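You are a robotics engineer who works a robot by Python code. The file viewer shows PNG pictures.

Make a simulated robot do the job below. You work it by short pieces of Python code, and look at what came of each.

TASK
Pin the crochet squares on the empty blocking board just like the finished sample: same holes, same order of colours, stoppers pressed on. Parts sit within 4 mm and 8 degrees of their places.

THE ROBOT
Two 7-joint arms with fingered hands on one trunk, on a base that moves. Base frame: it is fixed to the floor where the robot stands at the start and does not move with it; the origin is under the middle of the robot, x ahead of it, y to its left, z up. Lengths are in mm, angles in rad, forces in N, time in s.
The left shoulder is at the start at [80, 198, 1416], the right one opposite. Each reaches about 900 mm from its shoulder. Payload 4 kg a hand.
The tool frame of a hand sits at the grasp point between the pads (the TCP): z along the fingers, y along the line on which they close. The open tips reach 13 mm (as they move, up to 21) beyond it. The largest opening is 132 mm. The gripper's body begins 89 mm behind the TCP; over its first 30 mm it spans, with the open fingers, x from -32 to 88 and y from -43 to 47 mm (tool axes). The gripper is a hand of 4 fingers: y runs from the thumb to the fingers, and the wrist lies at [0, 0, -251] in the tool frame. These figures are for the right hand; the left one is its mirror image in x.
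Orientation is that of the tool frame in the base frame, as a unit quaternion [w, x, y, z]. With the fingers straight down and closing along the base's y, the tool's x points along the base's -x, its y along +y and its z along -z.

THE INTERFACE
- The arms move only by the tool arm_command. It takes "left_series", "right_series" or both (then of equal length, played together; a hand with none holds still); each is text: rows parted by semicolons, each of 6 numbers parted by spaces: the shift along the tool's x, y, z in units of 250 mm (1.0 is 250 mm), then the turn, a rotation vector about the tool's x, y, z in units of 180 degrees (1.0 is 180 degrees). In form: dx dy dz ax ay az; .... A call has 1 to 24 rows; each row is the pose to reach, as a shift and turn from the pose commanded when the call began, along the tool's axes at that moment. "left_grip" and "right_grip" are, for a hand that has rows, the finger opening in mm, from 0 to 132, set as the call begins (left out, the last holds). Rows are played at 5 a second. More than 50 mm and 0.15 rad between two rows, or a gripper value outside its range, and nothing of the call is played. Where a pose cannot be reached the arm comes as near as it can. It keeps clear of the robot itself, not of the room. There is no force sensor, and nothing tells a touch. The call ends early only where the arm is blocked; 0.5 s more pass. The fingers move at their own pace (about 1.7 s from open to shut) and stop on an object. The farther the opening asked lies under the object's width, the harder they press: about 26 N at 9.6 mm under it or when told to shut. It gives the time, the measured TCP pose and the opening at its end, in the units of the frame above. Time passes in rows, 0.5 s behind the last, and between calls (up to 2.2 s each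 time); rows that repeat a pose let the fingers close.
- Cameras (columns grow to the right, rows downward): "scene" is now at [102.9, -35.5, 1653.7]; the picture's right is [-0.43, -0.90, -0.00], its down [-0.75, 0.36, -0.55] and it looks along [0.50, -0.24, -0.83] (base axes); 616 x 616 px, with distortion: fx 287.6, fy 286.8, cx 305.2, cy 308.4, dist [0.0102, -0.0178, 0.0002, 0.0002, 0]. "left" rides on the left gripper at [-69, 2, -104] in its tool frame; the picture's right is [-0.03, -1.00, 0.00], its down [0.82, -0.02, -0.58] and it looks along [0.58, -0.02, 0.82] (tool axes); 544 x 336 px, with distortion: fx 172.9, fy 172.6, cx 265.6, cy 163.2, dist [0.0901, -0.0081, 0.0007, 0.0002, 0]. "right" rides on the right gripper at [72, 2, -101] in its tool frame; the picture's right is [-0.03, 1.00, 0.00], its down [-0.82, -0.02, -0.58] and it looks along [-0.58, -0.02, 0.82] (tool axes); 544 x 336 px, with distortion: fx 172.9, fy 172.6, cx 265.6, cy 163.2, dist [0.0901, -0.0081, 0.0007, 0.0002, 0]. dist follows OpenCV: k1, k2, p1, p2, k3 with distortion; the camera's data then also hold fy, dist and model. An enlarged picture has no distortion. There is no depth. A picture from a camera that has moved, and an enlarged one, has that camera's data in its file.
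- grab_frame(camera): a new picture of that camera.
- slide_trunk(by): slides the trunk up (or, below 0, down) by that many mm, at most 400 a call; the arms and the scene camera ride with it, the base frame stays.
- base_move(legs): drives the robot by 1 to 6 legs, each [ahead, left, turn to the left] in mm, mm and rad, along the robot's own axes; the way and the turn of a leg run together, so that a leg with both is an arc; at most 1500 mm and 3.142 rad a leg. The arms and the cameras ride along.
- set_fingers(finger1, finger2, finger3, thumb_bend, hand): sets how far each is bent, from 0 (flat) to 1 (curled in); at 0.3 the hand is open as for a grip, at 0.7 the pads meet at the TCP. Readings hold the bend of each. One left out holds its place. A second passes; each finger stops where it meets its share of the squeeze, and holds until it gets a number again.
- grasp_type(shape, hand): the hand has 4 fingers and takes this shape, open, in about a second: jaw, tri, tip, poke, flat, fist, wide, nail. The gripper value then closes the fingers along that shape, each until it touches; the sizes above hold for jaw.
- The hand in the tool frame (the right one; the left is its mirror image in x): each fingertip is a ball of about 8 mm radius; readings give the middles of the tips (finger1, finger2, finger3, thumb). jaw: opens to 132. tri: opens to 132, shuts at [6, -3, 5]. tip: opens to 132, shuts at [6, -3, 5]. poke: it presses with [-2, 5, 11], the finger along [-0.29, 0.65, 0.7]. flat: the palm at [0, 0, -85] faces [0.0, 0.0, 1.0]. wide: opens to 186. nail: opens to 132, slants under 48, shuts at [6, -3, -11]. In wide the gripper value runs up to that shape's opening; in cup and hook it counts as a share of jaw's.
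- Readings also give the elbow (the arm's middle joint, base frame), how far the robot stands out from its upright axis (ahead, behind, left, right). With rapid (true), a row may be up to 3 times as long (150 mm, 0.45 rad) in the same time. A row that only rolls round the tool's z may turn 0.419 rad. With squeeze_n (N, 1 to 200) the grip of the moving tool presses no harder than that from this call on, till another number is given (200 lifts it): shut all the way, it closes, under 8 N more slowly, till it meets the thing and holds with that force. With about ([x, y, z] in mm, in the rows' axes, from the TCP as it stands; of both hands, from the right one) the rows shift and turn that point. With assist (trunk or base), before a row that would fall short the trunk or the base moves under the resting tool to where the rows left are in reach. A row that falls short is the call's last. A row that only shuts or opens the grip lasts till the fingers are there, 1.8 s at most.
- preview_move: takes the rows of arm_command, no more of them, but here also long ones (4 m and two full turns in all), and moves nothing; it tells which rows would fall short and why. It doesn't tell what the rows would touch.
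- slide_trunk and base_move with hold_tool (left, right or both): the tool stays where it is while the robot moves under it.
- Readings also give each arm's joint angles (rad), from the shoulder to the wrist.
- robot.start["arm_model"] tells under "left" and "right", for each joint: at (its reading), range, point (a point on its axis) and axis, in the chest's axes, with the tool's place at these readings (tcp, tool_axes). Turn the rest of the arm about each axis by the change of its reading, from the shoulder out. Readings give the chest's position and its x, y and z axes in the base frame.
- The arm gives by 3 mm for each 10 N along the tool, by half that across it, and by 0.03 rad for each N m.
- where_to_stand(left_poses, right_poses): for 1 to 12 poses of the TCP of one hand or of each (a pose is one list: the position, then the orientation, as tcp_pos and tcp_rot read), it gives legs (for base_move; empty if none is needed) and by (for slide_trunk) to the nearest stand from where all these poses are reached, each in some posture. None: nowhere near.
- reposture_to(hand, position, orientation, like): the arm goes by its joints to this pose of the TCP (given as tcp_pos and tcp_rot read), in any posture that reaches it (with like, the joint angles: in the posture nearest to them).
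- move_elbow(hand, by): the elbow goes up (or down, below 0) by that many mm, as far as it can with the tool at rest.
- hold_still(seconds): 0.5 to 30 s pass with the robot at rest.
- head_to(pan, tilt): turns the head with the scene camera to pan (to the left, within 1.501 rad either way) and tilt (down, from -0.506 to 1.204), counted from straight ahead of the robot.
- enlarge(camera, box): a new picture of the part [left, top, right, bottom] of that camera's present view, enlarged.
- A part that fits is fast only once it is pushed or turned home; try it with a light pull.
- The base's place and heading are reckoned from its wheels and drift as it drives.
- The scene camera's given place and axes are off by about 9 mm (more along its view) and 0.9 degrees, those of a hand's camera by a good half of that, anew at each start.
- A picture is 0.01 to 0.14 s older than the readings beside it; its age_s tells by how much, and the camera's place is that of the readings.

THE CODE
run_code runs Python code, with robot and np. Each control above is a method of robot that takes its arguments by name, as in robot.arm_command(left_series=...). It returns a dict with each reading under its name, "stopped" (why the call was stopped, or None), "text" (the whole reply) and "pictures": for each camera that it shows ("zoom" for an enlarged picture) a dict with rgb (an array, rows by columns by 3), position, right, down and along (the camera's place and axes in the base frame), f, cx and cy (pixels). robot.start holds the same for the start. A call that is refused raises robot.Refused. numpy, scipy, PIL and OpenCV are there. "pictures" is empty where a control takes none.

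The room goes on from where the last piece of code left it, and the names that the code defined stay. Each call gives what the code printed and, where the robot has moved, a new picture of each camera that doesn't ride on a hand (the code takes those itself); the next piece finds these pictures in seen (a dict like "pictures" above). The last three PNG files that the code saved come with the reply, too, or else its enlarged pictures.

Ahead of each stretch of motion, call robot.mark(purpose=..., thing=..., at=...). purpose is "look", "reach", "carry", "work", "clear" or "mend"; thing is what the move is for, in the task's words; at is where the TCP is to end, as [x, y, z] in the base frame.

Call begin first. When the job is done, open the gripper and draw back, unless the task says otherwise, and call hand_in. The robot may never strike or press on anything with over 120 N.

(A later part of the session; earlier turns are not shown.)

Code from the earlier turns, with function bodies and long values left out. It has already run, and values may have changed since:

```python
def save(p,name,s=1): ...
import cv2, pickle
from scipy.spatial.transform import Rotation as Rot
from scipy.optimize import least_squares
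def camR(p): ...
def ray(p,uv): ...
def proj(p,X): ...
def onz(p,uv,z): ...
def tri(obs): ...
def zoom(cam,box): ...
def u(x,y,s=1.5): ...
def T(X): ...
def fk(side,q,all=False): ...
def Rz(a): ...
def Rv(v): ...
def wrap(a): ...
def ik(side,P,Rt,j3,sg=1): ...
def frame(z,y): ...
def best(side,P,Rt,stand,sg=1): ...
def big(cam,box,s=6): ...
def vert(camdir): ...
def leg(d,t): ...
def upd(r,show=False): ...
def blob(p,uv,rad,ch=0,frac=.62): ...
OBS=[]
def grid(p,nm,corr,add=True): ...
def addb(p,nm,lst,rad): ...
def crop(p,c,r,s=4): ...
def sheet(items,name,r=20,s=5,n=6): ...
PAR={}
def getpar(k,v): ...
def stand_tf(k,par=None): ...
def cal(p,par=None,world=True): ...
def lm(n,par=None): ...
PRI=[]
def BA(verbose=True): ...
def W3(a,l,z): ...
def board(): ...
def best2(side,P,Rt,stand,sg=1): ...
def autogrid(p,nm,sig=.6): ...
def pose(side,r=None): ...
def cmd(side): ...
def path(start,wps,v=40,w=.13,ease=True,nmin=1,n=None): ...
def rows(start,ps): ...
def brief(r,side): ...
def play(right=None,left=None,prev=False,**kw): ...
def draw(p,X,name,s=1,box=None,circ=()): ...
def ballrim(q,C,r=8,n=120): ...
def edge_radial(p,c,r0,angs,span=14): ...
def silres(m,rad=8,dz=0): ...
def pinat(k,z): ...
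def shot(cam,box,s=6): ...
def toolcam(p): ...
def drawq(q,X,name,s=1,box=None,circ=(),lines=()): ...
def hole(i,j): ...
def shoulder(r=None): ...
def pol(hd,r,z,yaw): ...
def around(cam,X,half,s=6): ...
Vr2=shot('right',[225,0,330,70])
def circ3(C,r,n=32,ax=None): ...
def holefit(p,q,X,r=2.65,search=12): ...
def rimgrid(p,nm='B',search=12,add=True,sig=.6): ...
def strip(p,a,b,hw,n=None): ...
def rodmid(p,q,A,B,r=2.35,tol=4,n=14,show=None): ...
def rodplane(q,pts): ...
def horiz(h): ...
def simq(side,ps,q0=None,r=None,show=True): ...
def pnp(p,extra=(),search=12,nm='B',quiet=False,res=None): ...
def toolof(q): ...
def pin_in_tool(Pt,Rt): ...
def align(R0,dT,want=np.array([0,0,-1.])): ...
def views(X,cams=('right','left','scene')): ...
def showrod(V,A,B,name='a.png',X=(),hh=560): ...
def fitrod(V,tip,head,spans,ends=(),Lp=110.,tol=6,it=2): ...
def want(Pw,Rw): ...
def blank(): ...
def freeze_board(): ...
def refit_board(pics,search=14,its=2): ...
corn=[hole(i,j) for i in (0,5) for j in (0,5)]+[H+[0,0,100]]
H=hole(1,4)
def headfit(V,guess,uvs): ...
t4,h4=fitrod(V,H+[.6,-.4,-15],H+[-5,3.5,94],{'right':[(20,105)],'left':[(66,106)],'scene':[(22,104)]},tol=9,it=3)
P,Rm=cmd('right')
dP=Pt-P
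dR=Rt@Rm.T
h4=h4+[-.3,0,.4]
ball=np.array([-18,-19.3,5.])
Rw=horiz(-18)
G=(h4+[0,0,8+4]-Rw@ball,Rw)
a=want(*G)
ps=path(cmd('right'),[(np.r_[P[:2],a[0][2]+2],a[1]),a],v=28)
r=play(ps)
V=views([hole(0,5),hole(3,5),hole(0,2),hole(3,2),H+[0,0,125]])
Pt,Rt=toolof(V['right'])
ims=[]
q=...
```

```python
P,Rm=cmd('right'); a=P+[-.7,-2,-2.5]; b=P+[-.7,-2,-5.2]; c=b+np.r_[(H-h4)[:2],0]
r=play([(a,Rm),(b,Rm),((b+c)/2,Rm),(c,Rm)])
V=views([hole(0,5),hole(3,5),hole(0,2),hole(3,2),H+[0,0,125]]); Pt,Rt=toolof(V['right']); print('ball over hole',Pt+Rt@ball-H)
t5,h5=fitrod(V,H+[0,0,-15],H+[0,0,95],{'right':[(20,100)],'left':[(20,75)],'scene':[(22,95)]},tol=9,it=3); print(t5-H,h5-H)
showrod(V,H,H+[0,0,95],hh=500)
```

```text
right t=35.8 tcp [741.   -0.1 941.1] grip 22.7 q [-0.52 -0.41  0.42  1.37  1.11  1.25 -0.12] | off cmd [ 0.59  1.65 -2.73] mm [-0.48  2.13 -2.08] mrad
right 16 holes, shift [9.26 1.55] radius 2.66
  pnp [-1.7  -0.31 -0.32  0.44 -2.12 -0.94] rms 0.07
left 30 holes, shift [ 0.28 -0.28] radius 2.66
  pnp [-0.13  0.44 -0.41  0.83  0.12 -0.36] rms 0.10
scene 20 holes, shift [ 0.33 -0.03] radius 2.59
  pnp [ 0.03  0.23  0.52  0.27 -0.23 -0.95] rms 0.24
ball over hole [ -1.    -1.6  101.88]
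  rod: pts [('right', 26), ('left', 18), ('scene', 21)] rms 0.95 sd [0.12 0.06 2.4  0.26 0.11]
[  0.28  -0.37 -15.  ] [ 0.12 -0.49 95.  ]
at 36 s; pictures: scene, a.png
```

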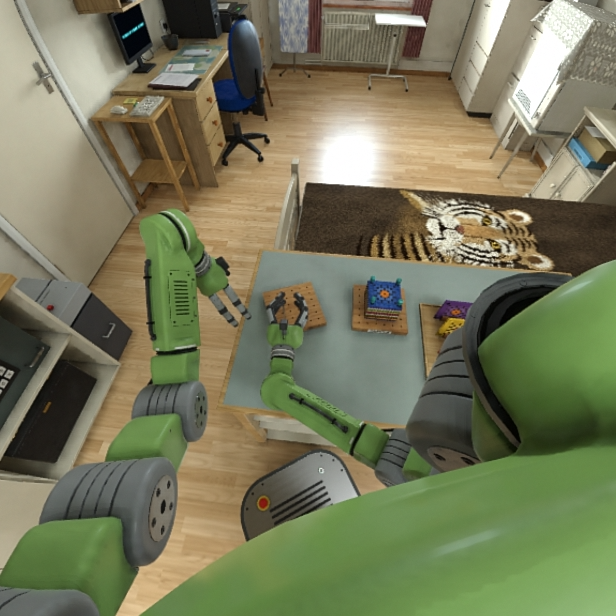

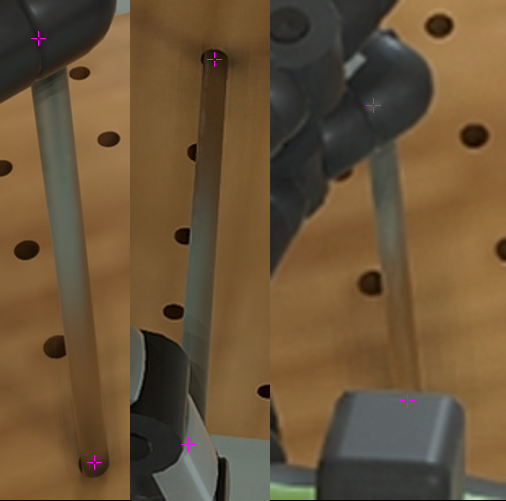

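```python
P,Rm=cmd('right')
r=play([(P+[0,.3,-3],Rm),(P+[0,.3,-6.5],Rm)])
V=views([hole(0,5),hole(3,5),hole(0,2),hole(3,2),H+[0,0,125]]); Pt,Rt=toolof(V['right']); print('ball over hole',Pt+Rt@ball-H,r['right_fingertips'])
t5,h5=fitrod(V,H+[0,0,-15],H+[0,0,95],{'right':[(20,95)],'left':[(20,70)],'scene':[(22,90)]},tol=9,it=3); print(t5-H,h5-H)
showrod(V,H,H+[0,0,95],'b.png',hh=400)
robot.mark(purpose='clear',thing='first pin',at=list(map(float,P+[0,0,9])))
r=play([(P+[0,.3,-1],Rm),(P+[0,.3,9],Rm)])
V=views([hole(0,5),hole(3,5),hole(0,2),hole(3,2),H+[0,0,125]])
t5,h5=fitrod(V,H+[0,0,-15],H+[0,0,95],{'right':[(20,100)],'left':[(20,75)],'scene':[(22,95)]},tol=9,it=3); print(t5-H,h5-H)
showrod(V,H,H+[0,0,95],hh=600)
```

```text
right t=36.6 tcp [740.6  -1.9 939.7] grip 23.2 q [-0.52 -0.4   0.41  1.36  1.1   1.25 -0.1 ] | off cmd [ 0.19 -0.45  2.37] mm [ 2.6  -5.51 -0.47] mrad
right 23 holes, shift [ 1.5 -0.4] radius 2.67
  pnp [-0.24 -0.11  0.39 -1.21 -0.61 -0.89] rms 0.05
left 31 holes, shift [-4.64 -2.21] radius 2.66
  pnp [ 0.58  0.88  0.52  0.38  2.92 -0.7 ] rms 0.06
scene 18 holes, shift [0.32 0.01] radius 2.58
  pnp [ 0.05  0.   -0.16  0.02 -0.22 -0.68] rms 0.07
ball over hole [-0.07 -0.56 99.5 ] [[17.1, 18.8, 5.0], [-18.0, 18.8, 4.7], [-18.5, -19.2, 5.2], [18.7, -19.4, 4.9]]
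  rod: pts [('right', 25), ('left', 14), ('scene', 16)] rms 1.37 sd [0.19 0.09 2.4  0.33 0.12]
[ -0.29  -0.37 -15.  ] [ 5.19  2.16 94.84]
right t=37.5 tcp [738.7  -1.  952.2] grip 22.8 q [-0.53 -0.43  0.44  1.4   1.13  1.25 -0.16] | off cmd [-1.71  0.45 -0.63] mm [-1.66  3.75 -3.26] mrad
right 19 holes, shift [3.17 5.09] radius 2.66
  pnp [-0.64 -1.15  0.07  0.15 -0.94 -1.79] rms 0.15
left 33 holes, shift [-3.78 -2.63] radius 2.67
  pnp [ 1.16  0.75  1.46 -0.21  0.41  0.29] rms 0.08
scene 17 holes, shift [0.31 0.2 ] radius 2.60
  pnp [ 0.11  0.04  0.44  0.17 -0.31 -0.36] rms 0.19
  rod: pts [('right', 26), ('left', 16), ('scene', 19)] rms 3.68 sd [0.18 0.19 2.39 0.28 0.27]
[ -0.6    2.32 -14.93] [ 5.11 -2.69 94.8 ]
at 37 s; pictures: scene, b.png, a.png
```

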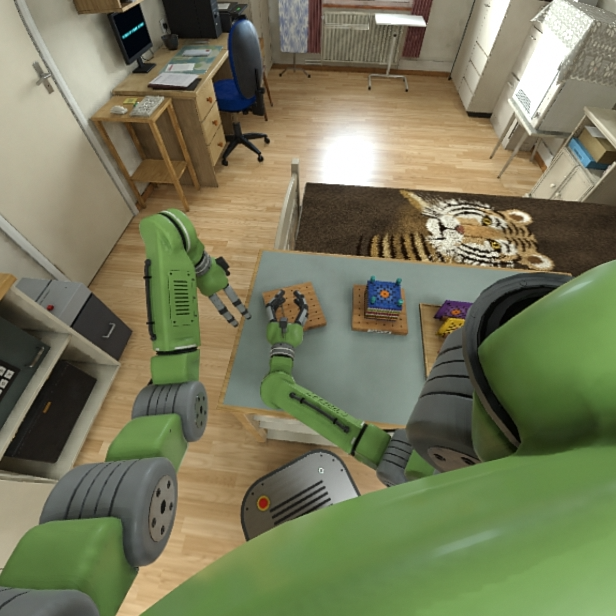

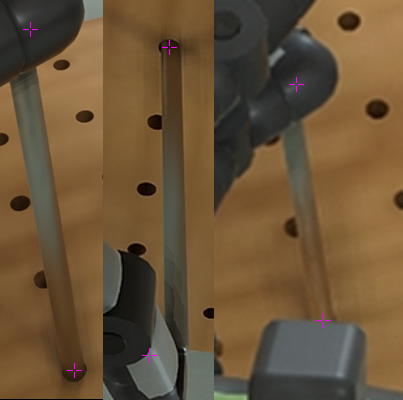

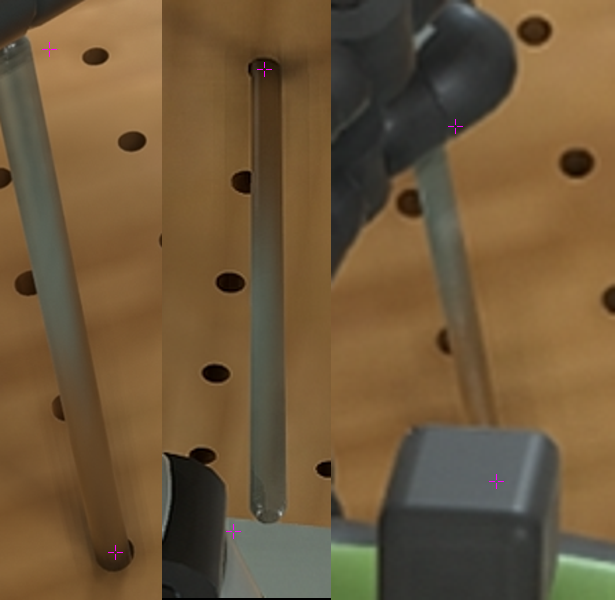

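```python
def grads(q):
    if '_gx' not in q:
        im=cv2.GaussianBlur(np.sqrt(q['rgb'].astype(np.float32)+4),(0,0),.9)
        q['_gx']=np.gradient(im,axis=1); q['_gy']=np.gradient(im,axis=0)
    return q['_gx'],q['_gy']
def samp(img,uv):
    sh=uv.shape[:-1]; m=uv.reshape(-1,2).astype(np.float32); n=len(m); pad=(-n)%1000; m=np.r_[m,np.zeros((pad,2),np.float32)].reshape(-1,1000,2)
    o=cv2.remap(img,m[...,0],m[...,1],cv2.INTER_LINEAR,borderMode=cv2.BORDER_CONSTANT); return o.reshape(-1,*img.shape[2:])[:n].reshape(*sh,*img.shape[2:])
def rodscore(q,A,B,r=2.25,n=30,cap=.35):
    """edge evidence for rods from A to B (N x 3 each)"""
    gx,gy=grads(q); t=np.linspace(0,1,n)[None,:,None]; X=A[:,None]+(B-A)[:,None]*t
    sd=np.cross((B-A)[:,None],X-q['position']); sd/=np.linalg.norm(sd,axis=2,keepdims=True); es=[]
    for s in (1,-1):
        uv=proj(q,(X+s*r*sd).reshape(-1,3)).reshape(len(A),n,2); d=uv[:,-1]-uv[:,0]; d/=np.linalg.norm(d,axis=1,keepdims=True)
        g=samp(gx,uv)*(-d[:,1,None,None])+samp(gy,uv)*d[:,0,None,None]; g=np.linalg.norm(g,axis=2); es.append(g/(g+cap))
    return np.sqrt(es[0]*es[1]).mean(1)
def lean(V,Hh,z0=8,cams=None,rng_=7.,piv=-6.):
    """offset of a pin's head from its hole"""
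    def sc(o):
        top=Hh+np.c_[o,np.full(len(o),95.)]; ax=(top-(Hh+[0,0,piv]))/(95-piv); A=Hh+[0,0,piv]+ax*(z0-piv); B=top-ax*3
        return np.array([rodscore(V[c],A,B) for c in (cams or V)])
    g=np.arange(-rng_,rng_+.01,.25); o=np.array([(x,y) for x in g for y in g if x*x+y*y<rng_**2]); s=sc(o); b=o[s.sum(0).argmax()]
    g=np.arange(-.3,.31,.05); o=np.array([b+(x,y) for x in g for y in g]); s=sc(o); k=s.sum(0).argmax()
    return o[k],s[:,k]
Vs=around('scene',corn,8); Vl=around('left',corn,8); refit_board([Vs],6)
H=hole(1,4); V=views([hole(0,5),hole(3,5),hole(0,2),hole(3,2),H+[0,0,125]])
o,s=lean(V,H); print(o,s,lean(V,H,cams=['left','scene']))
showrod(V,H,H+[o[0],o[1],95],hh=450)
```

```text
board [792.26 -20.38   2.42] moved [-0.09 -0.1  -0.02] 18 holes rms 0.15
board [792.23 -20.38   2.41] moved [-0.03  0.   -0.01] 18 holes rms 0.15
right 19 holes, shift [2.67 4.81] radius 2.66
  pnp [-0.61 -0.96  0.08  0.62 -0.5  -1.58] rms 0.10
left 33 holes, shift [-3.38 -2.77] radius 2.67
  pnp [1.   0.89 1.46 0.02 0.42 0.92] rms 0.07
scene 17 holes, shift [0.4  0.26] radius 2.59
  pnp [ 0.07 -0.03  0.71  0.13 -0.34  0.03] rms 0.22
[4.  4.1] [0.55 0.67 0.55] (array([4. , 4.2]), array([0.67, 0.55]))
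at 37 s; pictures: a.png
```

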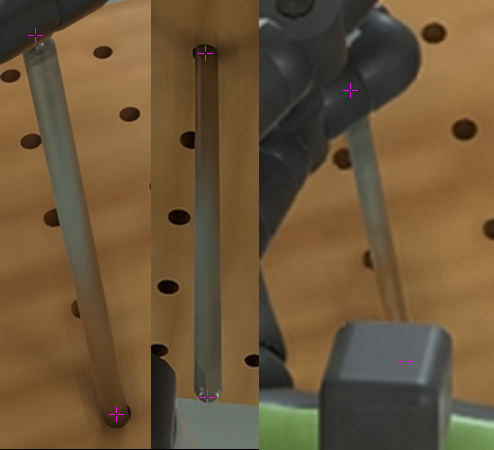

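```python
def slerp(Ra,Rb,t): return Ra@Rv(Rot.from_matrix(Ra.T@Rb).as_rotvec()*t)
RP=vert(np.radians(-96)); P,Rm=cmd('right'); Rv3=vert(np.radians(-52))
hov=(np.r_[lm('pt2')[:2],936]-18*RP[:,0],RP)
wps=[(P+[-8,-12,20],slerp(Rm,Rv3,.2)),(pol(-4,395,965,0)[0],slerp(Rm,Rv3,.75)),pol(-25,345,958,-52),pol(-45,320,952,-68),pol(-62,305,946,-85),hov]
ps=path(cmd('right'),wps,v=46,w=.146); print(len(ps))
_=play(ps,prev=True)
if 'every row is in reach' in _['text']:
    robot.mark(purpose='reach',thing='second pin',at=list(map(float,hov[0])))
    r=play(ps,right_grip=15,squeeze_n=3)
    Vr=shot('right',[190,0,345,150]); q=cal(Vr)
    drawq(q,[lm(n) for n in ('pt2','pb2','pt3','pb3','pt4','pb4','pb1')],'a.png',.8)
```

```text
19
every row is in reach
right fingertips at the last pose, as now bent (base frame): [[368.0, -402.0, 931.0], [372.0, -367.0, 931.0], [410.0, -371.0, 931.0], [406.0, -407.0, 931.0]]
right t=42.0 tcp [ 391.1 -386.2  934.2] grip 14.4 q [ 1.5  -0.78  1.35  1.38  2.14  2.53 -2.18] | off cmd [ 1.82  1.68 -1.8 ] mm [ 2.53 -5.8  -0.  ] mrad
at 42 s; pictures: scene, a.png
```

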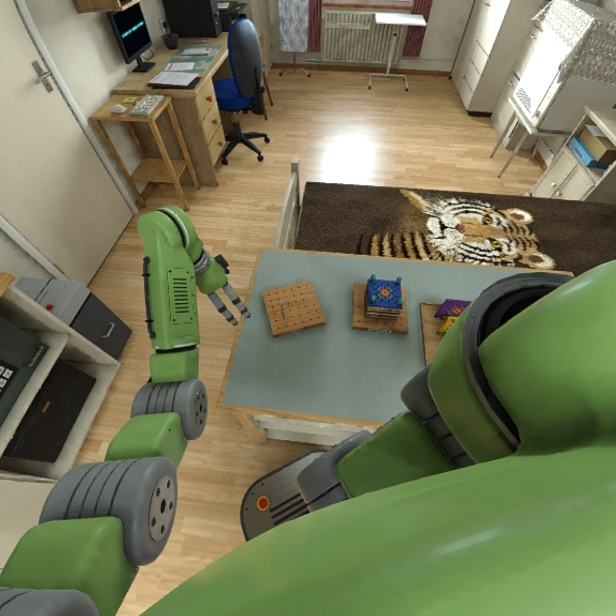

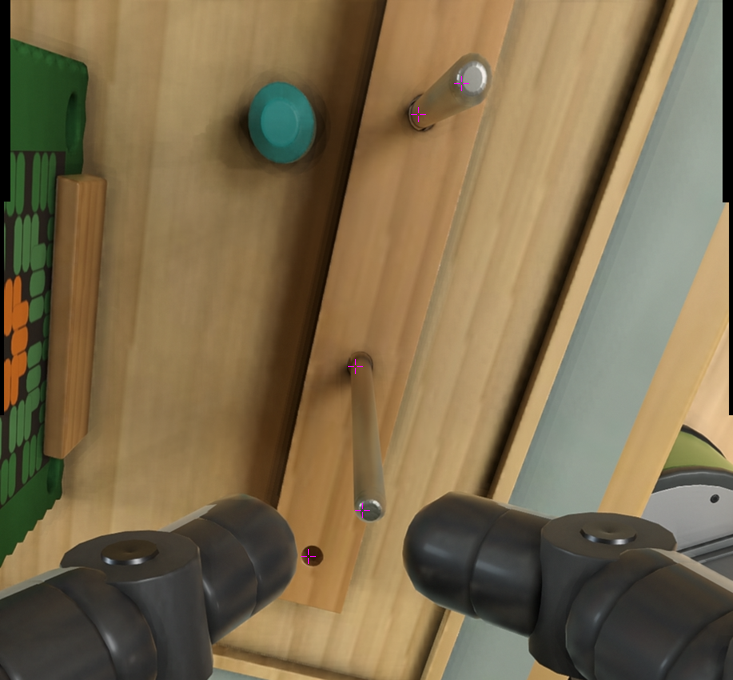

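```python
it=[(Vr,np.array(u(*c,.8)),n) for c,n in (((371,510),'pt2'),((360,364),'pb2'),((312.5,556),'pb1'),((474,77),'pt3'),((421,113),'pb3'),((281,121),'st1'))]
sheet(it,'a.png',r=28,s=3,n=6)
```

```text
at 42 s; pictures: a.png
```

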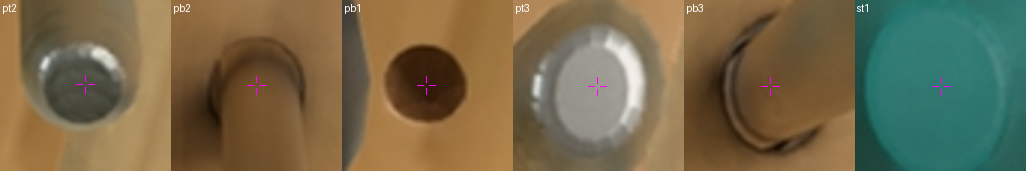

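```python
for (p,c,n),d in zip(it,[(-1,1.4),(.2,1.3),(-.5,-.3),(-2.2,2),(1,-.3),(-2.5,2.7)]): OBS.append((p,n,c+d,1. if n!='pb3' else 2.5))
Bkeep=PAR['B'].copy(); PRI.append(lambda par:(par['B']-Bkeep)*1.)
BA(0); PAR['B']=Bkeep.copy()
print([ (n,lm(n)) for n in ('pt2','pb2','pt3','pb3','pt4')],PAR[('mount','right')],PAR[('pic',id(Vr))])
def setoff(Pt,Rt):
    global dP,dR
    P,Rm=cmd('right'); dP=Pt-P; dR=Rt@Rm.T
Pt,Rt=toolof(cal(Vr)); setoff(Pt,Rt); print(dP)
def pinframe(top,bot,R0,depth=18):
    ax=(bot-top)/np.linalg.norm(bot-top); Rg=align(R0,np.array([0,0,1.]),ax); return top+ax*depth-Rg@[18,.3,5],Rg
G=pinframe(lm('pt2'),lm('pb2'),Rt); print(G[0],G[1][:,2])
robot.mark(purpose='reach',thing='second pin',at=list(map(float,G[0])))
r=play(path(cmd('right'),[want(*G)],v=14),right_grip=12)
Vr=shot('right',[190,0,345,165]); q=cal(Vr); Pt,Rt=toolof(q); qt=toolcam(Vr)
print([Rt.T@(lm(n)-Pt) for n in ('pt2','pb2')])
it=[(Vr,proj(q,lm(n)),n) for n in ('pt2','pb2','pb1','pt3','st1')]; sheet(it,'a.png',r=35,s=3,n=6)
```

```text
[('pt2', array([ 387.04, -405.77,  918.79])), ('pb2', array([ 388.14, -408.79,  826.97])), ('pt3', array([ 369.64, -455.2 ,  918.75])), ('pb3', array([ 369.75, -455.12,  827.  ])), ('pt4', array([ 351.14, -501.29,  918.67]))] [-0.11  9.83  0.24  0.    0.01 -0.01] [-0.67 -0.14  0.34 -0.   -0.    0.  ]
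[ 2.8   2.17 -1.02]
[ 389.38 -388.34  905.23] [ 0.01 -0.03 -1.  ]
right t=43.1 tcp [ 386.1 -390.5  906.2] grip 11.7 q [ 1.51 -0.75  1.2   1.46  2.24  2.38 -2.09] | off cmd [-0.48  0.01 -0.06] mm [-3.13  0.34 -0.01] mrad
[array([ 15.13,  -3.2 , -12.7 ]), array([14.78, -3.81, 79.17])]
at 43 s; pictures: scene, a.png
```

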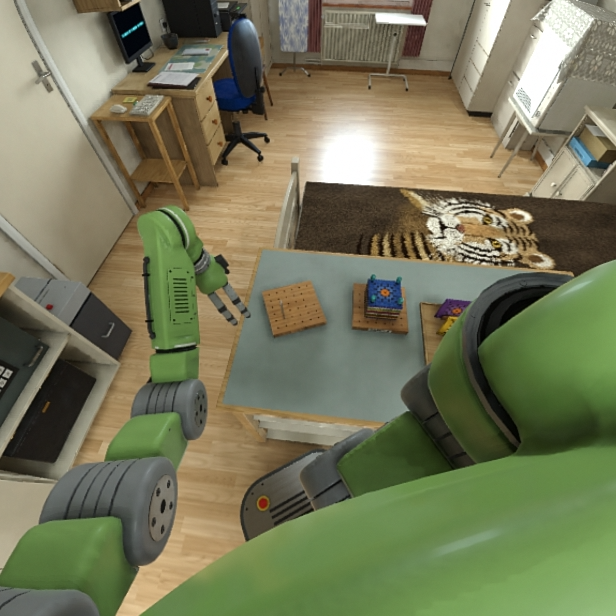

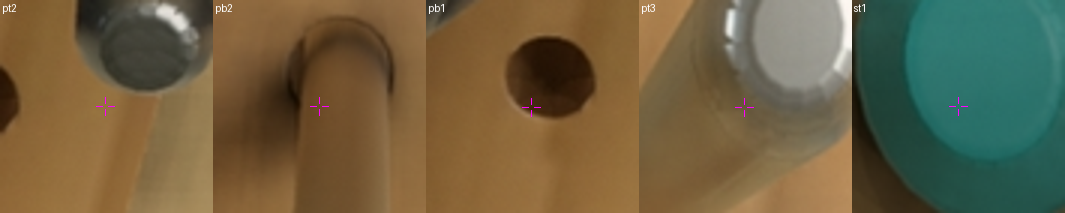

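```python
def pnp_pts(p,pts):
    q0=cal(p); X=np.array([a for a,b in pts]); uv=np.array([b for a,b in pts])
    def mk(x):
        q=dict(q0); Rn=q0['_R']@Rv(x[3:]); q.update(position=q0['position']+q0['_R']@x[:3],right=Rn[:,0],down=Rn[:,1],along=Rn[:,2],_R=Rn); return q
    s=least_squares(lambda x:np.r_[((proj(mk(x),X)-uv)/1.).ravel(),x/np.array([1.2,1.2,1.2,.002,.002,.002])],np.zeros(6),x_scale=[1,1,1,.003,.003,.003],loss='soft_l1',f_scale=2.5)
    print('  pnp',s.x*[1,1,1,1e3,1e3,1e3],'res',np.linalg.norm(proj(mk(s.x),X)-uv,axis=1)); return mk(s.x)
q=pnp_pts(Vr,[(lm(n),c+d) for (p,c,n),d in zip(it,[(12.8,-18),(7.2,-12),(6.3,-10),(17.5,-24.7),(9.2,-16.3)])])
Pt,Rt=toolof(q); setoff(Pt,Rt); a,b=[Rt.T@(lm(n)-Pt) for n in ('pt2','pb2')]; print(dP,a,b,a+(b-a)*(5-a[2])/(b[2]-a[2])); blank()
```

```text
pnp [-1.23  1.47  0.07 -3.   -0.14 -1.02] res [0.46 0.41 0.66 0.57 1.72]
[0.34 1.09 0.21] [ 16.64  -1.91 -11.77] [16.56 -2.46 80.1 ] [16.63 -2.01  5.  ]
at 43 s; pictures: z.png
```

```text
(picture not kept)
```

```python
P,Rm=cmd('right'); r=play([(P+Rm@[-1.4,-2.2,0],Rm)])
def track(pa,uva,pb,uvb0,r=24,s=30):
    """find the patch about uva of picture pa near uvb0 in picture pb"""
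    xa,ya=np.round(uva).astype(int); xb,yb=np.round(uvb0).astype(int)
    if min(xa,ya)<r or min(xb,yb)<r+s: return None
    A=pa['rgb'][ya-r:ya+r+1,xa-r:xa+r+1]; B=pb['rgb'][yb-r-s:yb+r+s+1,xb-r-s:xb+r+s+1]
    if A.shape[:2]!=(2*r+1,)*2 or min(B.shape[:2])<2*r+3: return None
    m=cv2.matchTemplate(B.astype(np.float32),A.astype(np.float32),cv2.TM_CCOEFF_NORMED); y,x=np.unravel_index(m.argmax(),m.shape)
    if x in(0,m.shape[1]-1) or y in (0,m.shape[0]-1): return None
    dx=(m[y,x-1]-m[y,x+1])/2/(m[y,x-1]+m[y,x+1]-2*m[y,x]); dy=(m[y-1,x]-m[y+1,x])/2/(m[y-1,x]+m[y+1,x]-2*m[y,x])
    return np.array([xb-s+x+dx,yb-s+y+dy])+uva-[xa,ya],m.max()
def retrack(qa,pb,names):
    qb=cal(pb); pts=[]
    for n in names:
        X=lm(n) if isinstance(n,str) else n; t=track(qa,proj(qa,X),pb,proj(qb,X))
        if t is not None and t[1]>.75: pts.append((X,t[0]))
    return pnp_pts(pb,pts)
Vr2_=shot('right',[190,0,345,165]); q=retrack(q,Vr2_,['pt2','pb2','pb1','pt3','st1'])
Pt,Rt=toolof(q); setoff(Pt,Rt); a,b=[Rt.T@(lm(n)-Pt) for n in ('pt2','pb2')]; print(dP,a,b,a+(b-a)*(5-a[2])/(b[2]-a[2])); blank()
```

```text
right t=43.6 tcp [ 389.  -387.3  906.4] grip 11.7 q [ 1.5  -0.75  1.2   1.47  2.24  2.38 -2.08] | off cmd [0.08 2.04 0.17] mm [-3.3  -2.51 -1.45] mrad
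  pnp [ 0.38 -0.05  0.18 -2.41 -0.34 -0.68] res [0.37 0.39 0.23 0.19 0.38]
[0.07 1.84 1.08] [ 18.77  -0.08 -10.81] [18.38 -0.55 81.06] [18.7  -0.16  5.  ]
at 44 s; pictures: scene, z.png
```

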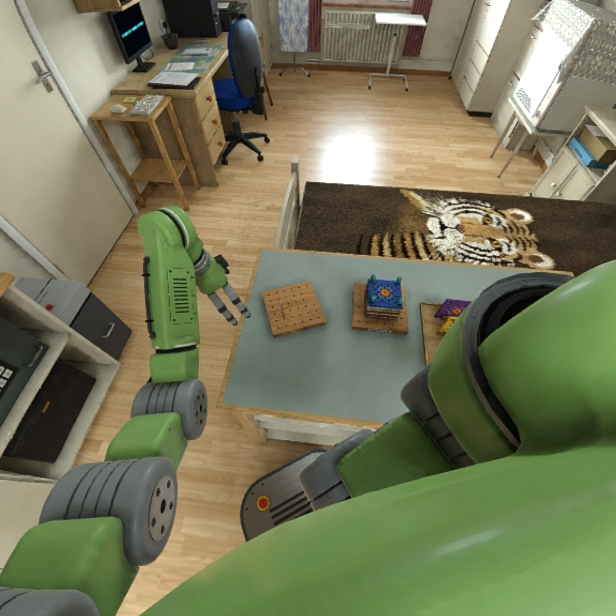

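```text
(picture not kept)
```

```python
r=play([cmd('right')],right_grip=2.2,squeeze_n=3); print(r['right_fingertips'])
Vg=shot('right',[220,75,310,160]); qt=toolcam(Vg)
drawq(qt,[np.array([18,0,-11.]),np.array([18,0,81.])],'a.png',1.2,box=(150,0,420,420))
```

```text
right t=44.7 tcp [ 388.9 -387.2  906.3] grip 0.0 q [ 1.5  -0.75  1.2   1.46  2.24  2.38 -2.08] | off cmd [-0.02  2.14  0.07] mm [-1.78 -1.19 -2.81] mrad
[[18.0, 9.1, 5.8], [-18.0, 5.5, 4.6], [-17.7, -7.4, 5.1], [17.7, -8.7, 4.2]]
at 45 s; pictures: scene, a.png
```

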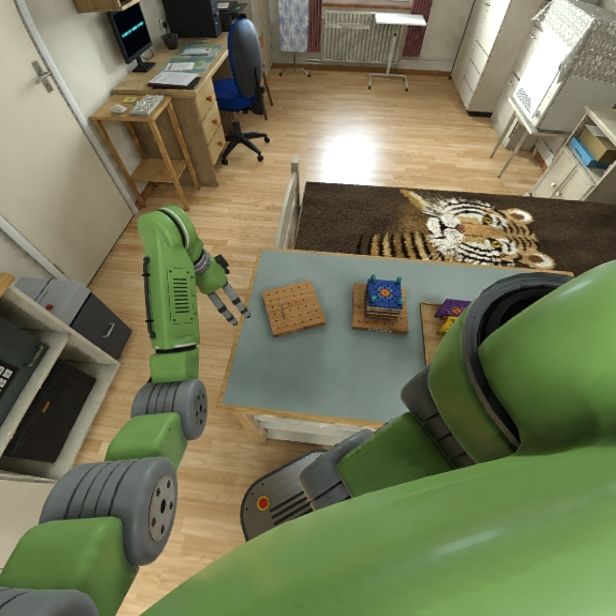

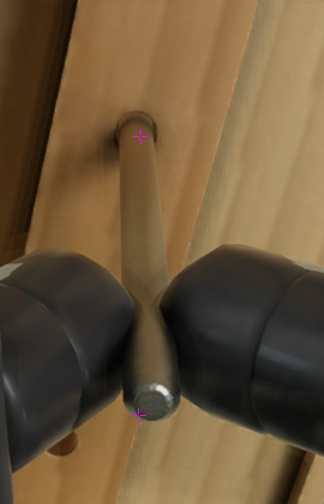

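```python
RB=vert(np.radians(-12))
def carry_pin(H,tipT,headT,pre=(),via=()):
    P,Rm=cmd('right'); RI=align(RB,tipT-headT); tg=(H+[0,0,9]-RI@tipT,RI)
    up=[(P-Rm[:,2]*z,Rm) for z in (9,24)]; top=(P-Rm[:,2]*36,Rm)
    ps=up+path(up[-1],[top]+list(pre)+[pol(-62,300,945,-85),pol(-45,313,947,-68),pol(-25,338,948,-50),pol(-8,385,948,-30)]+list(via)+[(tg[0]+[-10,-3,9],RI),tg],v=47,w=.146)
    return ps,tg
H=hole(4,1); tipT=np.array([18.4,-.6,99]); headT=np.array([18.9,1.1,-11])
ps,tg=carry_pin(H,tipT,headT); print(len(ps)); _=play(ps,prev=True)
def showpin(V,tip,head,H):
    ims=[]
    for c,q in V.items():
        for X in (tip,head):
            uv=np.round(proj(q,X)).astype(int); k={'right':50,'left':33,'scene':25}[c]
            ims.append(np.array(drawq(q,[tip,head,H],None,200/(2*k),box=(uv[0]-k,uv[1]-k,uv[0]+k,uv[1]+k)).resize((200,200))))
    save(np.hstack(ims),'a.png')
if 'every row is in reach' in _['text']:
    robot.mark(purpose='carry',thing='second pin',at=list(map(float,tg[0])))
    r=play(ps); print(r['right_fingertips'])
    V=views([hole(2,0),hole(5,0),hole(2,3),hole(5,3),H+[0,0,125]]); Pt,Rt=toolof(V['right']); setoff(Pt,Rt)
    t0,h0=Pt+Rt@tipT,Pt+Rt@headT; print(t0-H,h0-H); showrod(V,t0,h0,'b.png',X=[H],hh=600); showpin(V,t0,h0,H)
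```

```text
16
every row is in reach
right fingertips at the last pose, as now bent (base frame): [[831.0, -65.0, 924.0], [796.0, -53.0, 925.0], [799.0, -42.0, 924.0], [834.0, -48.0, 925.0]]
right t=48.4 tcp [812.5 -51.5 927.9] grip 0.0 q [ 0.11  0.23  0.88  0.72  2.28  2.3  -2.11] | off cmd [-2.04  1.32 -3.03] mm [-1.43  7.07 -3.09] mrad
[[18.0, 9.1, 5.8], [-18.0, 5.5, 4.6], [-17.7, -7.4, 5.1], [18.1, -8.0, 6.3]]
right 11 holes, shift [ 4.76 -6.87] radius 2.69
  pnp [-0.74  0.8   0.35 -1.64 -1.22  0.45] rms 0.15
left 25 holes, shift [0.74 0.57] radius 2.66
  pnp [-0.35 -0.11  1.11  0.33  0.11  0.33] rms 0.13
scene 35 holes, shift [0.76 0.33] radius 2.61
  pnp [ 0.06  0.26  0.66  0.51 -0.53 -0.84] rms 0.16
[-1.91  0.47  6.71] [ -1.18   0.53 116.72]
at 48 s; pictures: scene, b.png, a.png
```

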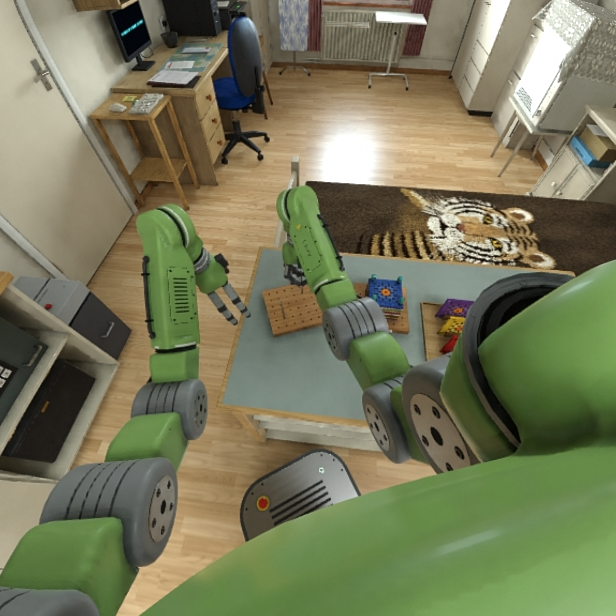

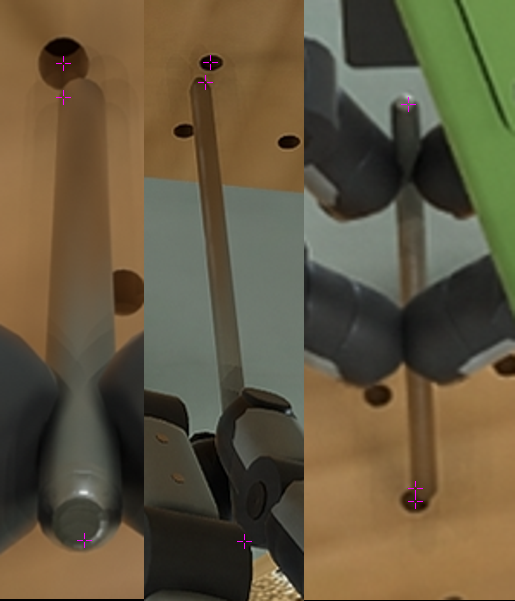

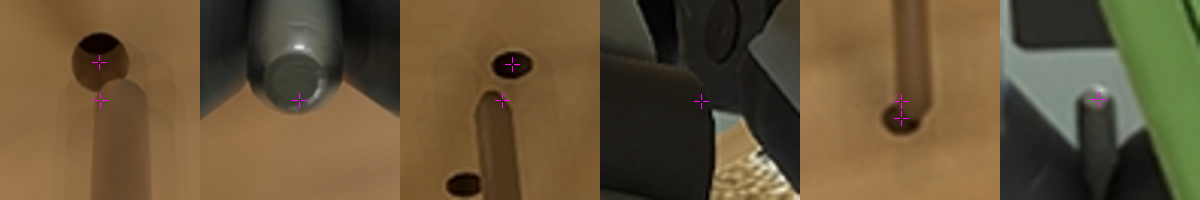

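```python
def rodsearch(V,tip,head,spans,rng_=5.):
    """tip and head shifted sideways to fit the edges"""
    def sc(o):
        t=tip+np.c_[o[:,:2],np.zeros(len(o))]; h=head+np.c_[o[:,2:],np.zeros(len(o))]; d=(h-t)/110
        return sum(rodscore(V[c],t+d*a,t+d*b,n=14)*(b-a) for c,sp in spans.items() for a,b in sp)/sum(b-a for sp in spans.values() for a,b in sp)
    b=np.zeros(4)
    for st,k,kh in ((.5,int(rng_/.5),5),(.15,4,4),(.05,3,3)):
        g=np.arange(-k,k+1)*st; gh=np.arange(-kh,kh+1)*st
        o=np.array(np.meshgrid(g,g,gh,gh)).reshape(4,-1).T+b; s=np.concatenate([sc(o[i:i+1500]) for i in range(0,len(o),1500)]); b=o[s.argmax()]
    print('  score %.2f'%s.max()); return tip+np.r_[b[:2],0],head+np.r_[b[2:],0]
SP={'right':[(6,72)],'left':[(6,76)],'scene':[(6,32),(58,80)]}
t1,h1=rodsearch(V,t0,h0,SP); print(t1-H,h1-H)
E_=[('right','head',proj(V['right'],h0)+[-3.7,-10.7]),('scene','head',proj(V['scene'],h0)+[-1.4,-.9]),('left','tip',proj(V['left'],t0)+[-4,-1.8]),('right','tip',proj(V['right'],t0)+[11.7,-4])]
t2,h2=fitrod(V,t1,h1,SP,E_,tol=3); print(t2-H,h2-H,Rt.T@(t2-Pt),Rt.T@(h2-Pt)); blank()
```

```text
score 0.69
[-2.76 -1.23  6.71] [ -0.33   0.53 116.72]
  rod: pts [('right', 22), ('left', 22), ('scene', 8), ('scene', 7)] rms 1.71 sd [0.11 0.06 0.41 0.26 0.14]
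[-2.64 -1.28  5.19] [ -0.66   0.68 115.15] [ 18.05   1.23 100.56] [19.38  0.82 -9.44]
at 48 s; pictures: z.png
```

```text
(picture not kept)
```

```python
tipT,headT=Rt.T@(t2-Pt),Rt.T@(h2-Pt)
def nudge(d,**kw):
    P,Rm=cmd('right'); return play([(P+np.array(d,float),Rm)],**kw)
def seepin(H,tipT,headT,holes,SP=SP,show=True):
    global V,Pt,Rt
    V=views(holes+[H+[0,0,120]]); Pt,Rt=toolof(V['right']); setoff(Pt,Rt)
    t1,h1=rodsearch(V,Pt+Rt@tipT,Pt+Rt@headT,SP,rng_=4); print('tip',t1-H,'head',h1-H,'in tool',Rt.T@(t1-Pt),Rt.T@(h1-Pt))
    showpin(V,t1,h1,H); return t1,h1
r=nudge([2.7,1.25,-3.2])
HS=[hole(2,0),hole(5,0),hole(2,3),hole(5,3)]
t1,h1=seepin(H,tipT,headT,HS)
```

```text
right t=49.2 tcp [819.  -52.4 926.5] grip 0.0 q [ 0.11  0.25  0.85  0.71  2.29  2.28 -2.09] | off cmd [ 1.76 -0.83 -1.23] mm [-0.07  0.91 -1.05] mrad
right 10 holes, shift [ 7.44 -0.48] radius 2.69
  pnp [-1.25 -0.13  0.03 -0.85 -0.58 -1.1 ] rms 0.09
left 25 holes, shift [0.87 0.61] radius 2.66
  pnp [-0.11 -0.05  1.23  0.55 -0.62  0.26] rms 0.06
scene 35 holes, shift [ 0.32 -0.17] radius 2.58
  pnp [ 0.09  0.22  0.06  0.16 -0.29 -0.51] rms 0.15
  score 0.66
tip [ 2.54 -0.27  3.13] head [  4.47   1.22 113.1 ] in tool [ 18.07   1.07 100.55] [20.02  0.94 -9.43]
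at 49 s; pictures: scene, a.png
```

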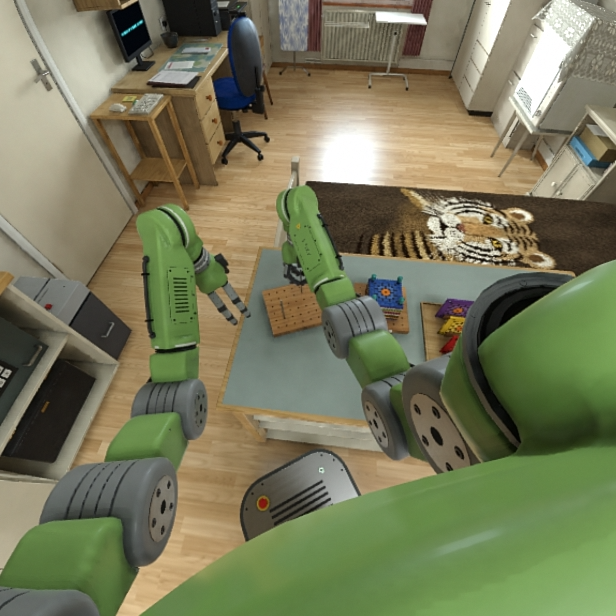

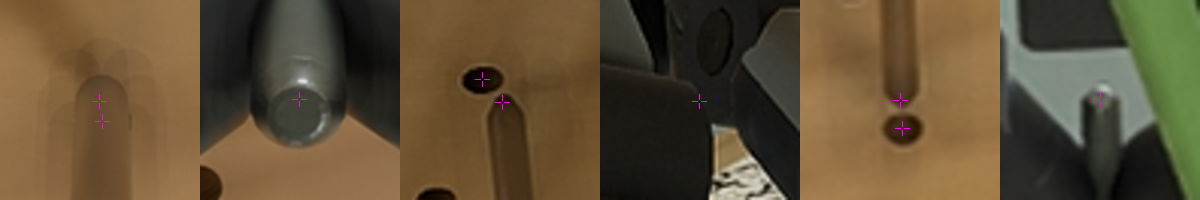

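```python
tipT,headT=Rt.T@(t1-Pt),Rt.T@(h1-Pt)
r=nudge([-2.6,.3,-1]); t1,h1=seepin(H,tipT,headT,HS)
```

```text
right t=49.8 tcp [814.3 -50.1 923.9] grip 0.0 q [ 0.11  0.24  0.86  0.72  2.29  2.29 -2.09] | off cmd [-0.34  1.17 -2.83] mm [-0.07  0.91 -1.05] mrad
right 9 holes, shift [ 3.1 -4.7] radius 2.69
  pnp [-0.34  0.85 -0.26 -0.69 -1.18  0.05] rms 0.08
left 25 holes, shift [1.29 0.31] radius 2.65
  pnp [-0.39 -0.12  1.2   0.07 -0.33  0.17] rms 0.08
scene 35 holes, shift [ 0.25 -0.15] radius 2.61
  pnp [ 0.11  0.5  -0.08  0.48 -0.26 -0.71] rms 0.17
  score 0.67
tip [-0.52 -0.07  2.08] head [  1.24   1.55 112.06] in tool [ 18.19   1.15 100.56] [19.85  0.88 -9.43]
at 50 s; pictures: scene, a.png
```

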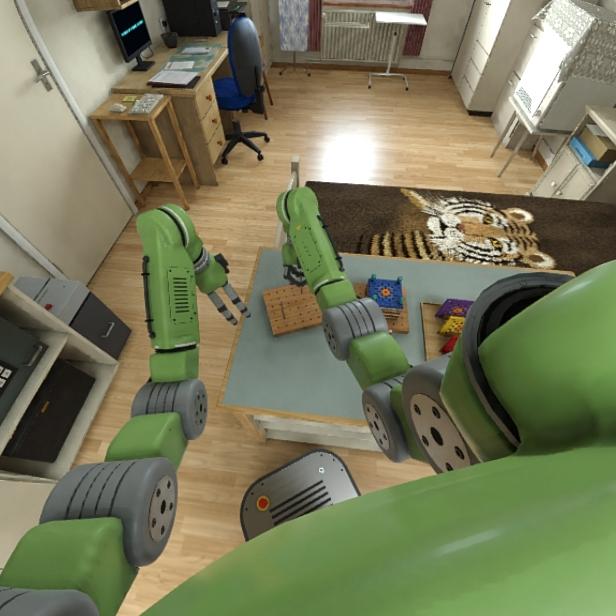

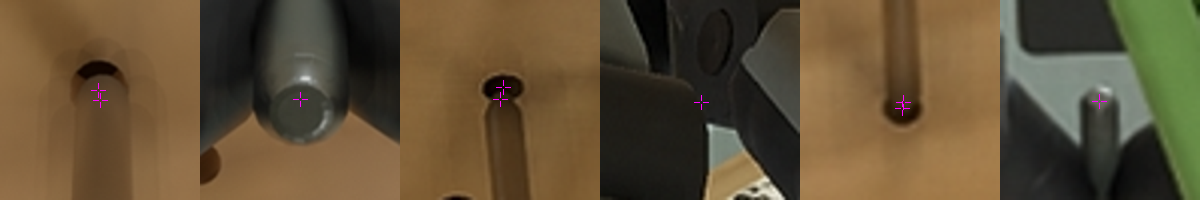

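```python
def insert(t1,h1,H,ln=(3.4,3.4)):
    P,Rm=cmd('right'); e=np.r_[(H-t1)[:2],0]; dz=t1[2]-H[2]; sh=np.r_[np.array(ln)-(h1-t1)[:2]*.9,0]*.83
    robot.mark(purpose='work',thing='pin',at=list(map(float,P+e+sh-[0,0,dz+15])))
    return play([(P+e*.8-[0,0,dz+1],Rm),(P+e-[0,0,dz+5],Rm),(P+e+sh*.4-[0,0,dz+10],Rm),(P+e+sh-[0,0,dz+14.5],Rm)])
r=insert(t1,h1,H); tipT,headT=Rt.T@(t1-Pt),Rt.T@(h1-Pt)
V=views(HS+[H+[0,0,110]]); print(lean(V,H)); showrod(V,H,H+[0,0,95],hh=450)
```

```text
right t=50.9 tcp [817.8 -49.7 909.2] grip 0.0 q [ 0.11  0.26  0.81  0.72  2.33  2.23 -2.05] | off cmd [ 1.14 -0.11 -0.95] mm [-0.07  0.91 -1.05] mrad
right 9 holes, shift [ 1.79 -8.99] radius 2.72
  pnp [-0.25  1.13  1.69 -0.19 -0.37 -1.66] rms 0.16
left 25 holes, shift [1.37 0.21] radius 2.65
  pnp [-0.49 -0.07  1.06  0.09 -0.15  0.54] rms 0.09
scene 32 holes, shift [ 0.11 -0.28] radius 2.62
  pnp [ 0.13  0.33 -0.12  0.22 -0.2  -0.55] rms 0.18
(array([2.75, 2.95]), array([0.45, 0.66, 0.6 ]))
at 51 s; pictures: scene, a.png
```

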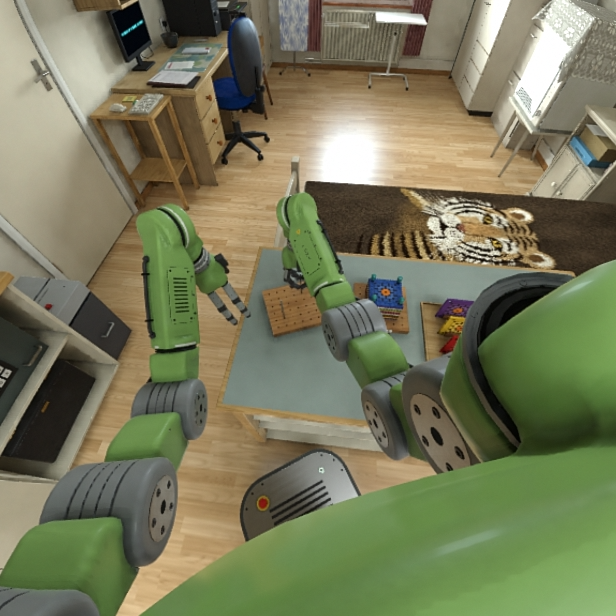

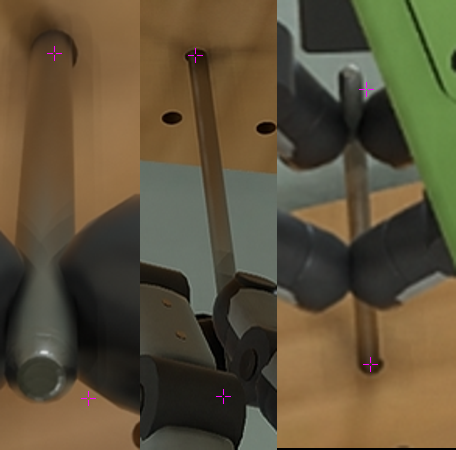

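```python
def to_pin(k):
    P,Rm=cmd('right'); hov=(np.r_[lm('pt%d'%k)[:2],935]-18*RP[:,0],RP)
    up=[(P,Rm),(P+[0,0,4],Rm),(P+[0,0,22],Rm)]
    ps=up+path(up[-1],[(P+[-8,-3,38],Rm),pol(-8,385,950,-30),pol(-25,338,950,-50),pol(-45,313,948,-68),pol(-62,300,945,-85),hov],v=47,w=.146)+[hov]
    _=robot.preview_move(right_series=rows(cmd('right'),ps))
    if 'every row is in reach' not in _['text']: print(_['text']); return None
    robot.mark(purpose='reach',thing='next pin',at=list(map(float,hov[0])))
    return play(ps,right_grip=15)
r=to_pin(3)
corn=[hole(i,j) for i in (0,5) for j in (0,5)]
def pinstate(ids=((1,1),(1,4),(4,1),(4,4)),z0=8,refit=True):
    global VB
    X=corn+[hole(i,j)+[0,0,100] for i in (1,4) for j in (1,4)]
    VB=views(X,('left','scene')); out={}
    for k in ids: out[k]=lean(VB,hole(*k),z0=z0)
    print({k:(v[0],v[1]) for k,v in out.items()}); return {k:v[0] for k,v in out.items()}
pinstate([(1,4),(4,1)])
Vr=shot('right',[190,0,345,165]); q=cal(Vr)
it=[(Vr,proj(q,lm(n)),n) for n in ('pt3','pb3','pb2','pb1','pt4','st1')]; sheet(it,'a.png',r=35,s=3,n=6)
```

```text
right t=55.7 tcp [ 373.3 -436.1  933.8] grip 16.1 q [ 1.58 -0.61  1.35  1.19  2.14  2.51 -2.26] | off cmd [ 1.78  1.2  -1.2 ] mm [-3.87  7.29  2.82] mrad
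left 35 holes, shift [-0.95 -4.41] radius 2.66
  pnp [-0.03  1.06 -0.19 -1.43  0.93  0.88] rms 0.06
scene 35 holes, shift [0.31 0.25] radius 2.62
  pnp [ 0.1  -0.02  0.54  0.15 -0.31 -0.44] rms 0.16
{(1, 4): (array([4. , 4.3]), array([0.7 , 0.73])), (4, 1): (array([3.3, 3.3]), array([0.79, 0.78]))}
at 56 s; pictures: scene, a.png
```

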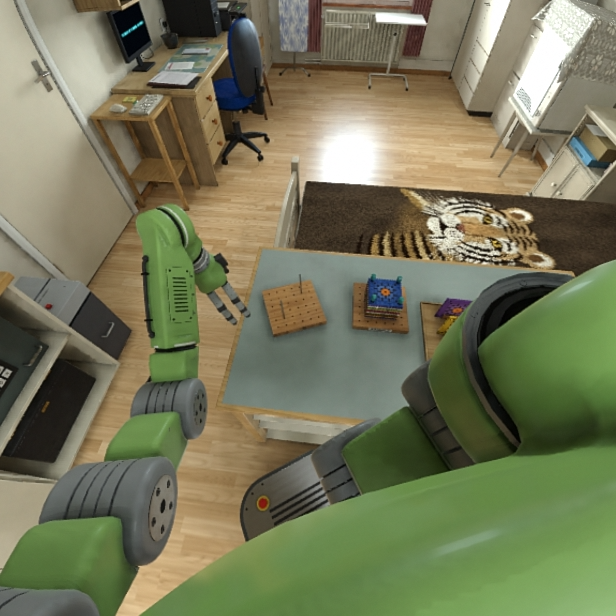

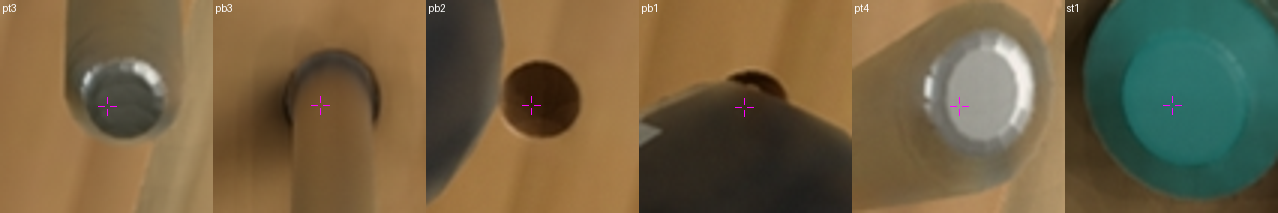

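```python
q=pnp_pts(Vr,[(lm(n),c+d) for (p,c,n),d in zip(it,[(5.2,-1),(3.8,-1.7),(3.2,-1.8),None,(7.2,-3.3),(4.5,-2.7)]) if d is not None])
Pt,Rt=toolof(q); setoff(Pt,Rt); print(dP,Rot.from_matrix(dR).as_rotvec()*1e3)
dP=np.array([.8,1.4,0]); dR=np.eye(3)
G=pinframe(lm('pt3'),lm('pb3'),RP,depth=19)
robot.mark(purpose='reach',thing='third pin',at=list(map(float,G[0])))
r=play(path(cmd('right'),[want(*G)],v=14),right_grip=12)
def check_pin(k,names,qprev):
    global Vr,q,Pt,Rt,it
    Vr=shot('right',[190,0,345,165]); qb=cal(Vr); pts=[]
    for n in names:
        X=lm(n); sc=np.linalg.norm(X-qprev['position'])/np.linalg.norm(X-qb['position']); ua=proj(qprev,X)
        M=np.array([[sc,0,40-sc*ua[0]],[0,sc,40-sc*ua[1]]]); pa={'rgb':cv2.warpAffine(qprev['rgb'],M,(81,81),flags=cv2.INTER_CUBIC)}
        t=track(pa,np.array([40.,40.]),Vr,proj(qb,X),r=20 if n[:2]!='st' else 36,s=32)
        if t is not None and t[1]>.7: pts.append((X,t[0]))
    q=pnp_pts(Vr,pts); Pt,Rt=toolof(q); setoff(Pt,Rt); a,b=[Rt.T@(lm(n%k)-Pt) for n in ('pt%d','pb%d')]; g=a+(b-a)*(5-a[2])/(b[2]-a[2]); print(dP,a,b,'at grip',g)
    it=[(Vr,proj(q,lm(n)),n) for n in names]; sheet(it,'a.png',r=28,s=3,n=6); return a,b,g
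a,b,g=check_pin(3,['pt3','pb3','pb2','pt4','st1'],q)
```

```text
pnp [-0.49 -0.05  0.18 -1.42 -0.95 -0.95] res [0.61 0.25 0.3  0.16 1.08]
[ 0.7   2.   -1.39] [-0.92  3.73  4.78]
right t=57.0 tcp [ 370.8 -439.1  905.2] grip 11.6 q [ 1.59 -0.56  1.24  1.22  2.22  2.42 -2.2 ] | off cmd [-0.24 -0.38  0.43] mm [-3.65  1.35  2.82] mrad
  pnp [ 0.82  0.5   0.66 -1.61 -1.13 -0.99] res [0.5  0.44 0.5  0.08 1.24]
[1.09 0.93 0.78] [ 17.59   0.71 -13.19] [17.39  0.88 78.57] at grip [17.55  0.74  5.  ]
at 57 s; pictures: scene, a.png
```

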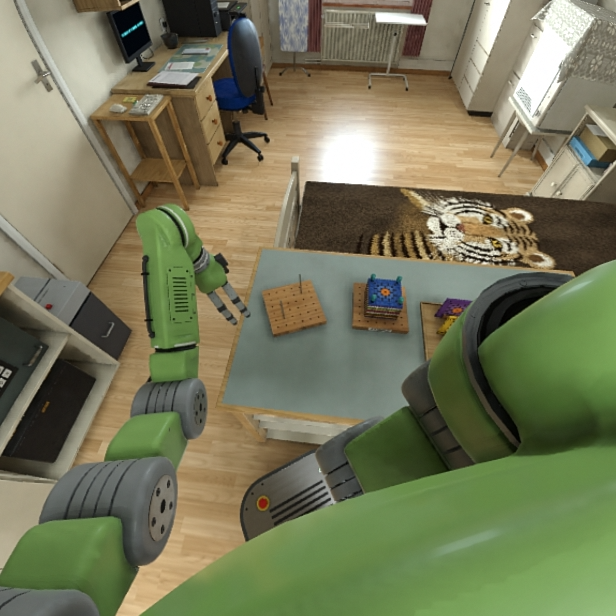

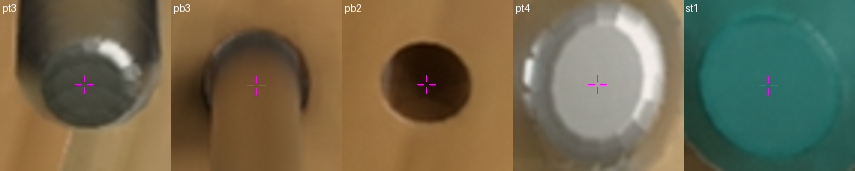

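```python
r=play([cmd('right')],right_grip=2.2,squeeze_n=3); print(r['right_fingertips'])
Vg=shot('right',[220,75,310,160]); qt=toolcam(Vg)
drawq(qt,[np.array([18,0,a[2]]),np.array([18,0,b[2]])],'c.png',1.,box=(190,0,380,420))
H=hole(4,4); tipT=np.array([17.5,.9,a[2]+111]); headT=np.array([17.6,.9,a[2]+1])
ps,tg=carry_pin(H,tipT,headT,via=[(np.array([755,-48,945.]),vert(np.radians(-17)))]); ps.append(ps[-1]); _=robot.preview_move(right_series=rows(cmd('right'),ps)); print(len(ps),_['text'][:60])
if 'every row is in reach' in _['text']:
    robot.mark(purpose='carry',thing='third pin',at=list(map(float,tg[0])))
    r=play(ps); HS=[hole(2,2),hole(5,2),hole(2,5),hole(5,5)]
    t1,h1=seepin(H,tipT,headT,HS); showrod(V,t1,h1,'b.png',X=[H],hh=450)
```

```text
right t=58.0 tcp [ 370.9 -439.   905.4] grip 0.2 q [ 1.59 -0.56  1.24  1.22  2.22  2.42 -2.2 ] | off cmd [-0.14 -0.28  0.63] mm [-3.65  1.35  2.82] mrad
[[18.0, 10.1, 5.7], [-17.8, 6.8, 4.3], [-17.7, -6.9, 4.9], [17.5, -7.8, 6.3]]
19 every row is in reach
right fingertips at the last pose, as 
right t=62.3 tcp [812.6  25.3 926.6] grip 0.2 q [-0.03  0.29  0.81  0.7   2.32  2.26 -1.94] | off cmd [ 0.12  0.59 -3.22] mm [-4.   -0.68  1.15] mrad
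right 9 holes, shift [0.9 1.4] radius 2.69
  pnp [-0.13 -0.25 -0.17 -0.38  0.09 -0.7 ] rms 0.10
left 26 holes, shift [3.93 0.84] radius 2.66
  pnp [-1.29 -0.39  1.06 -0.   -0.26 -0.15] rms 0.09
scene 19 holes, shift [0.48 0.39] radius 2.61
  pnp [-0.1   0.09  0.13  0.34 -0.2  -0.29] rms 0.24
  score 0.62
tip [-0.31 -0.27  5.81] head [ -1.47  -2.19 115.81] in tool [17.34 -0.6  97.81] [ 16.89   2.12 -12.18]
at 62 s; pictures: scene, c.png, a.png, b.png
```

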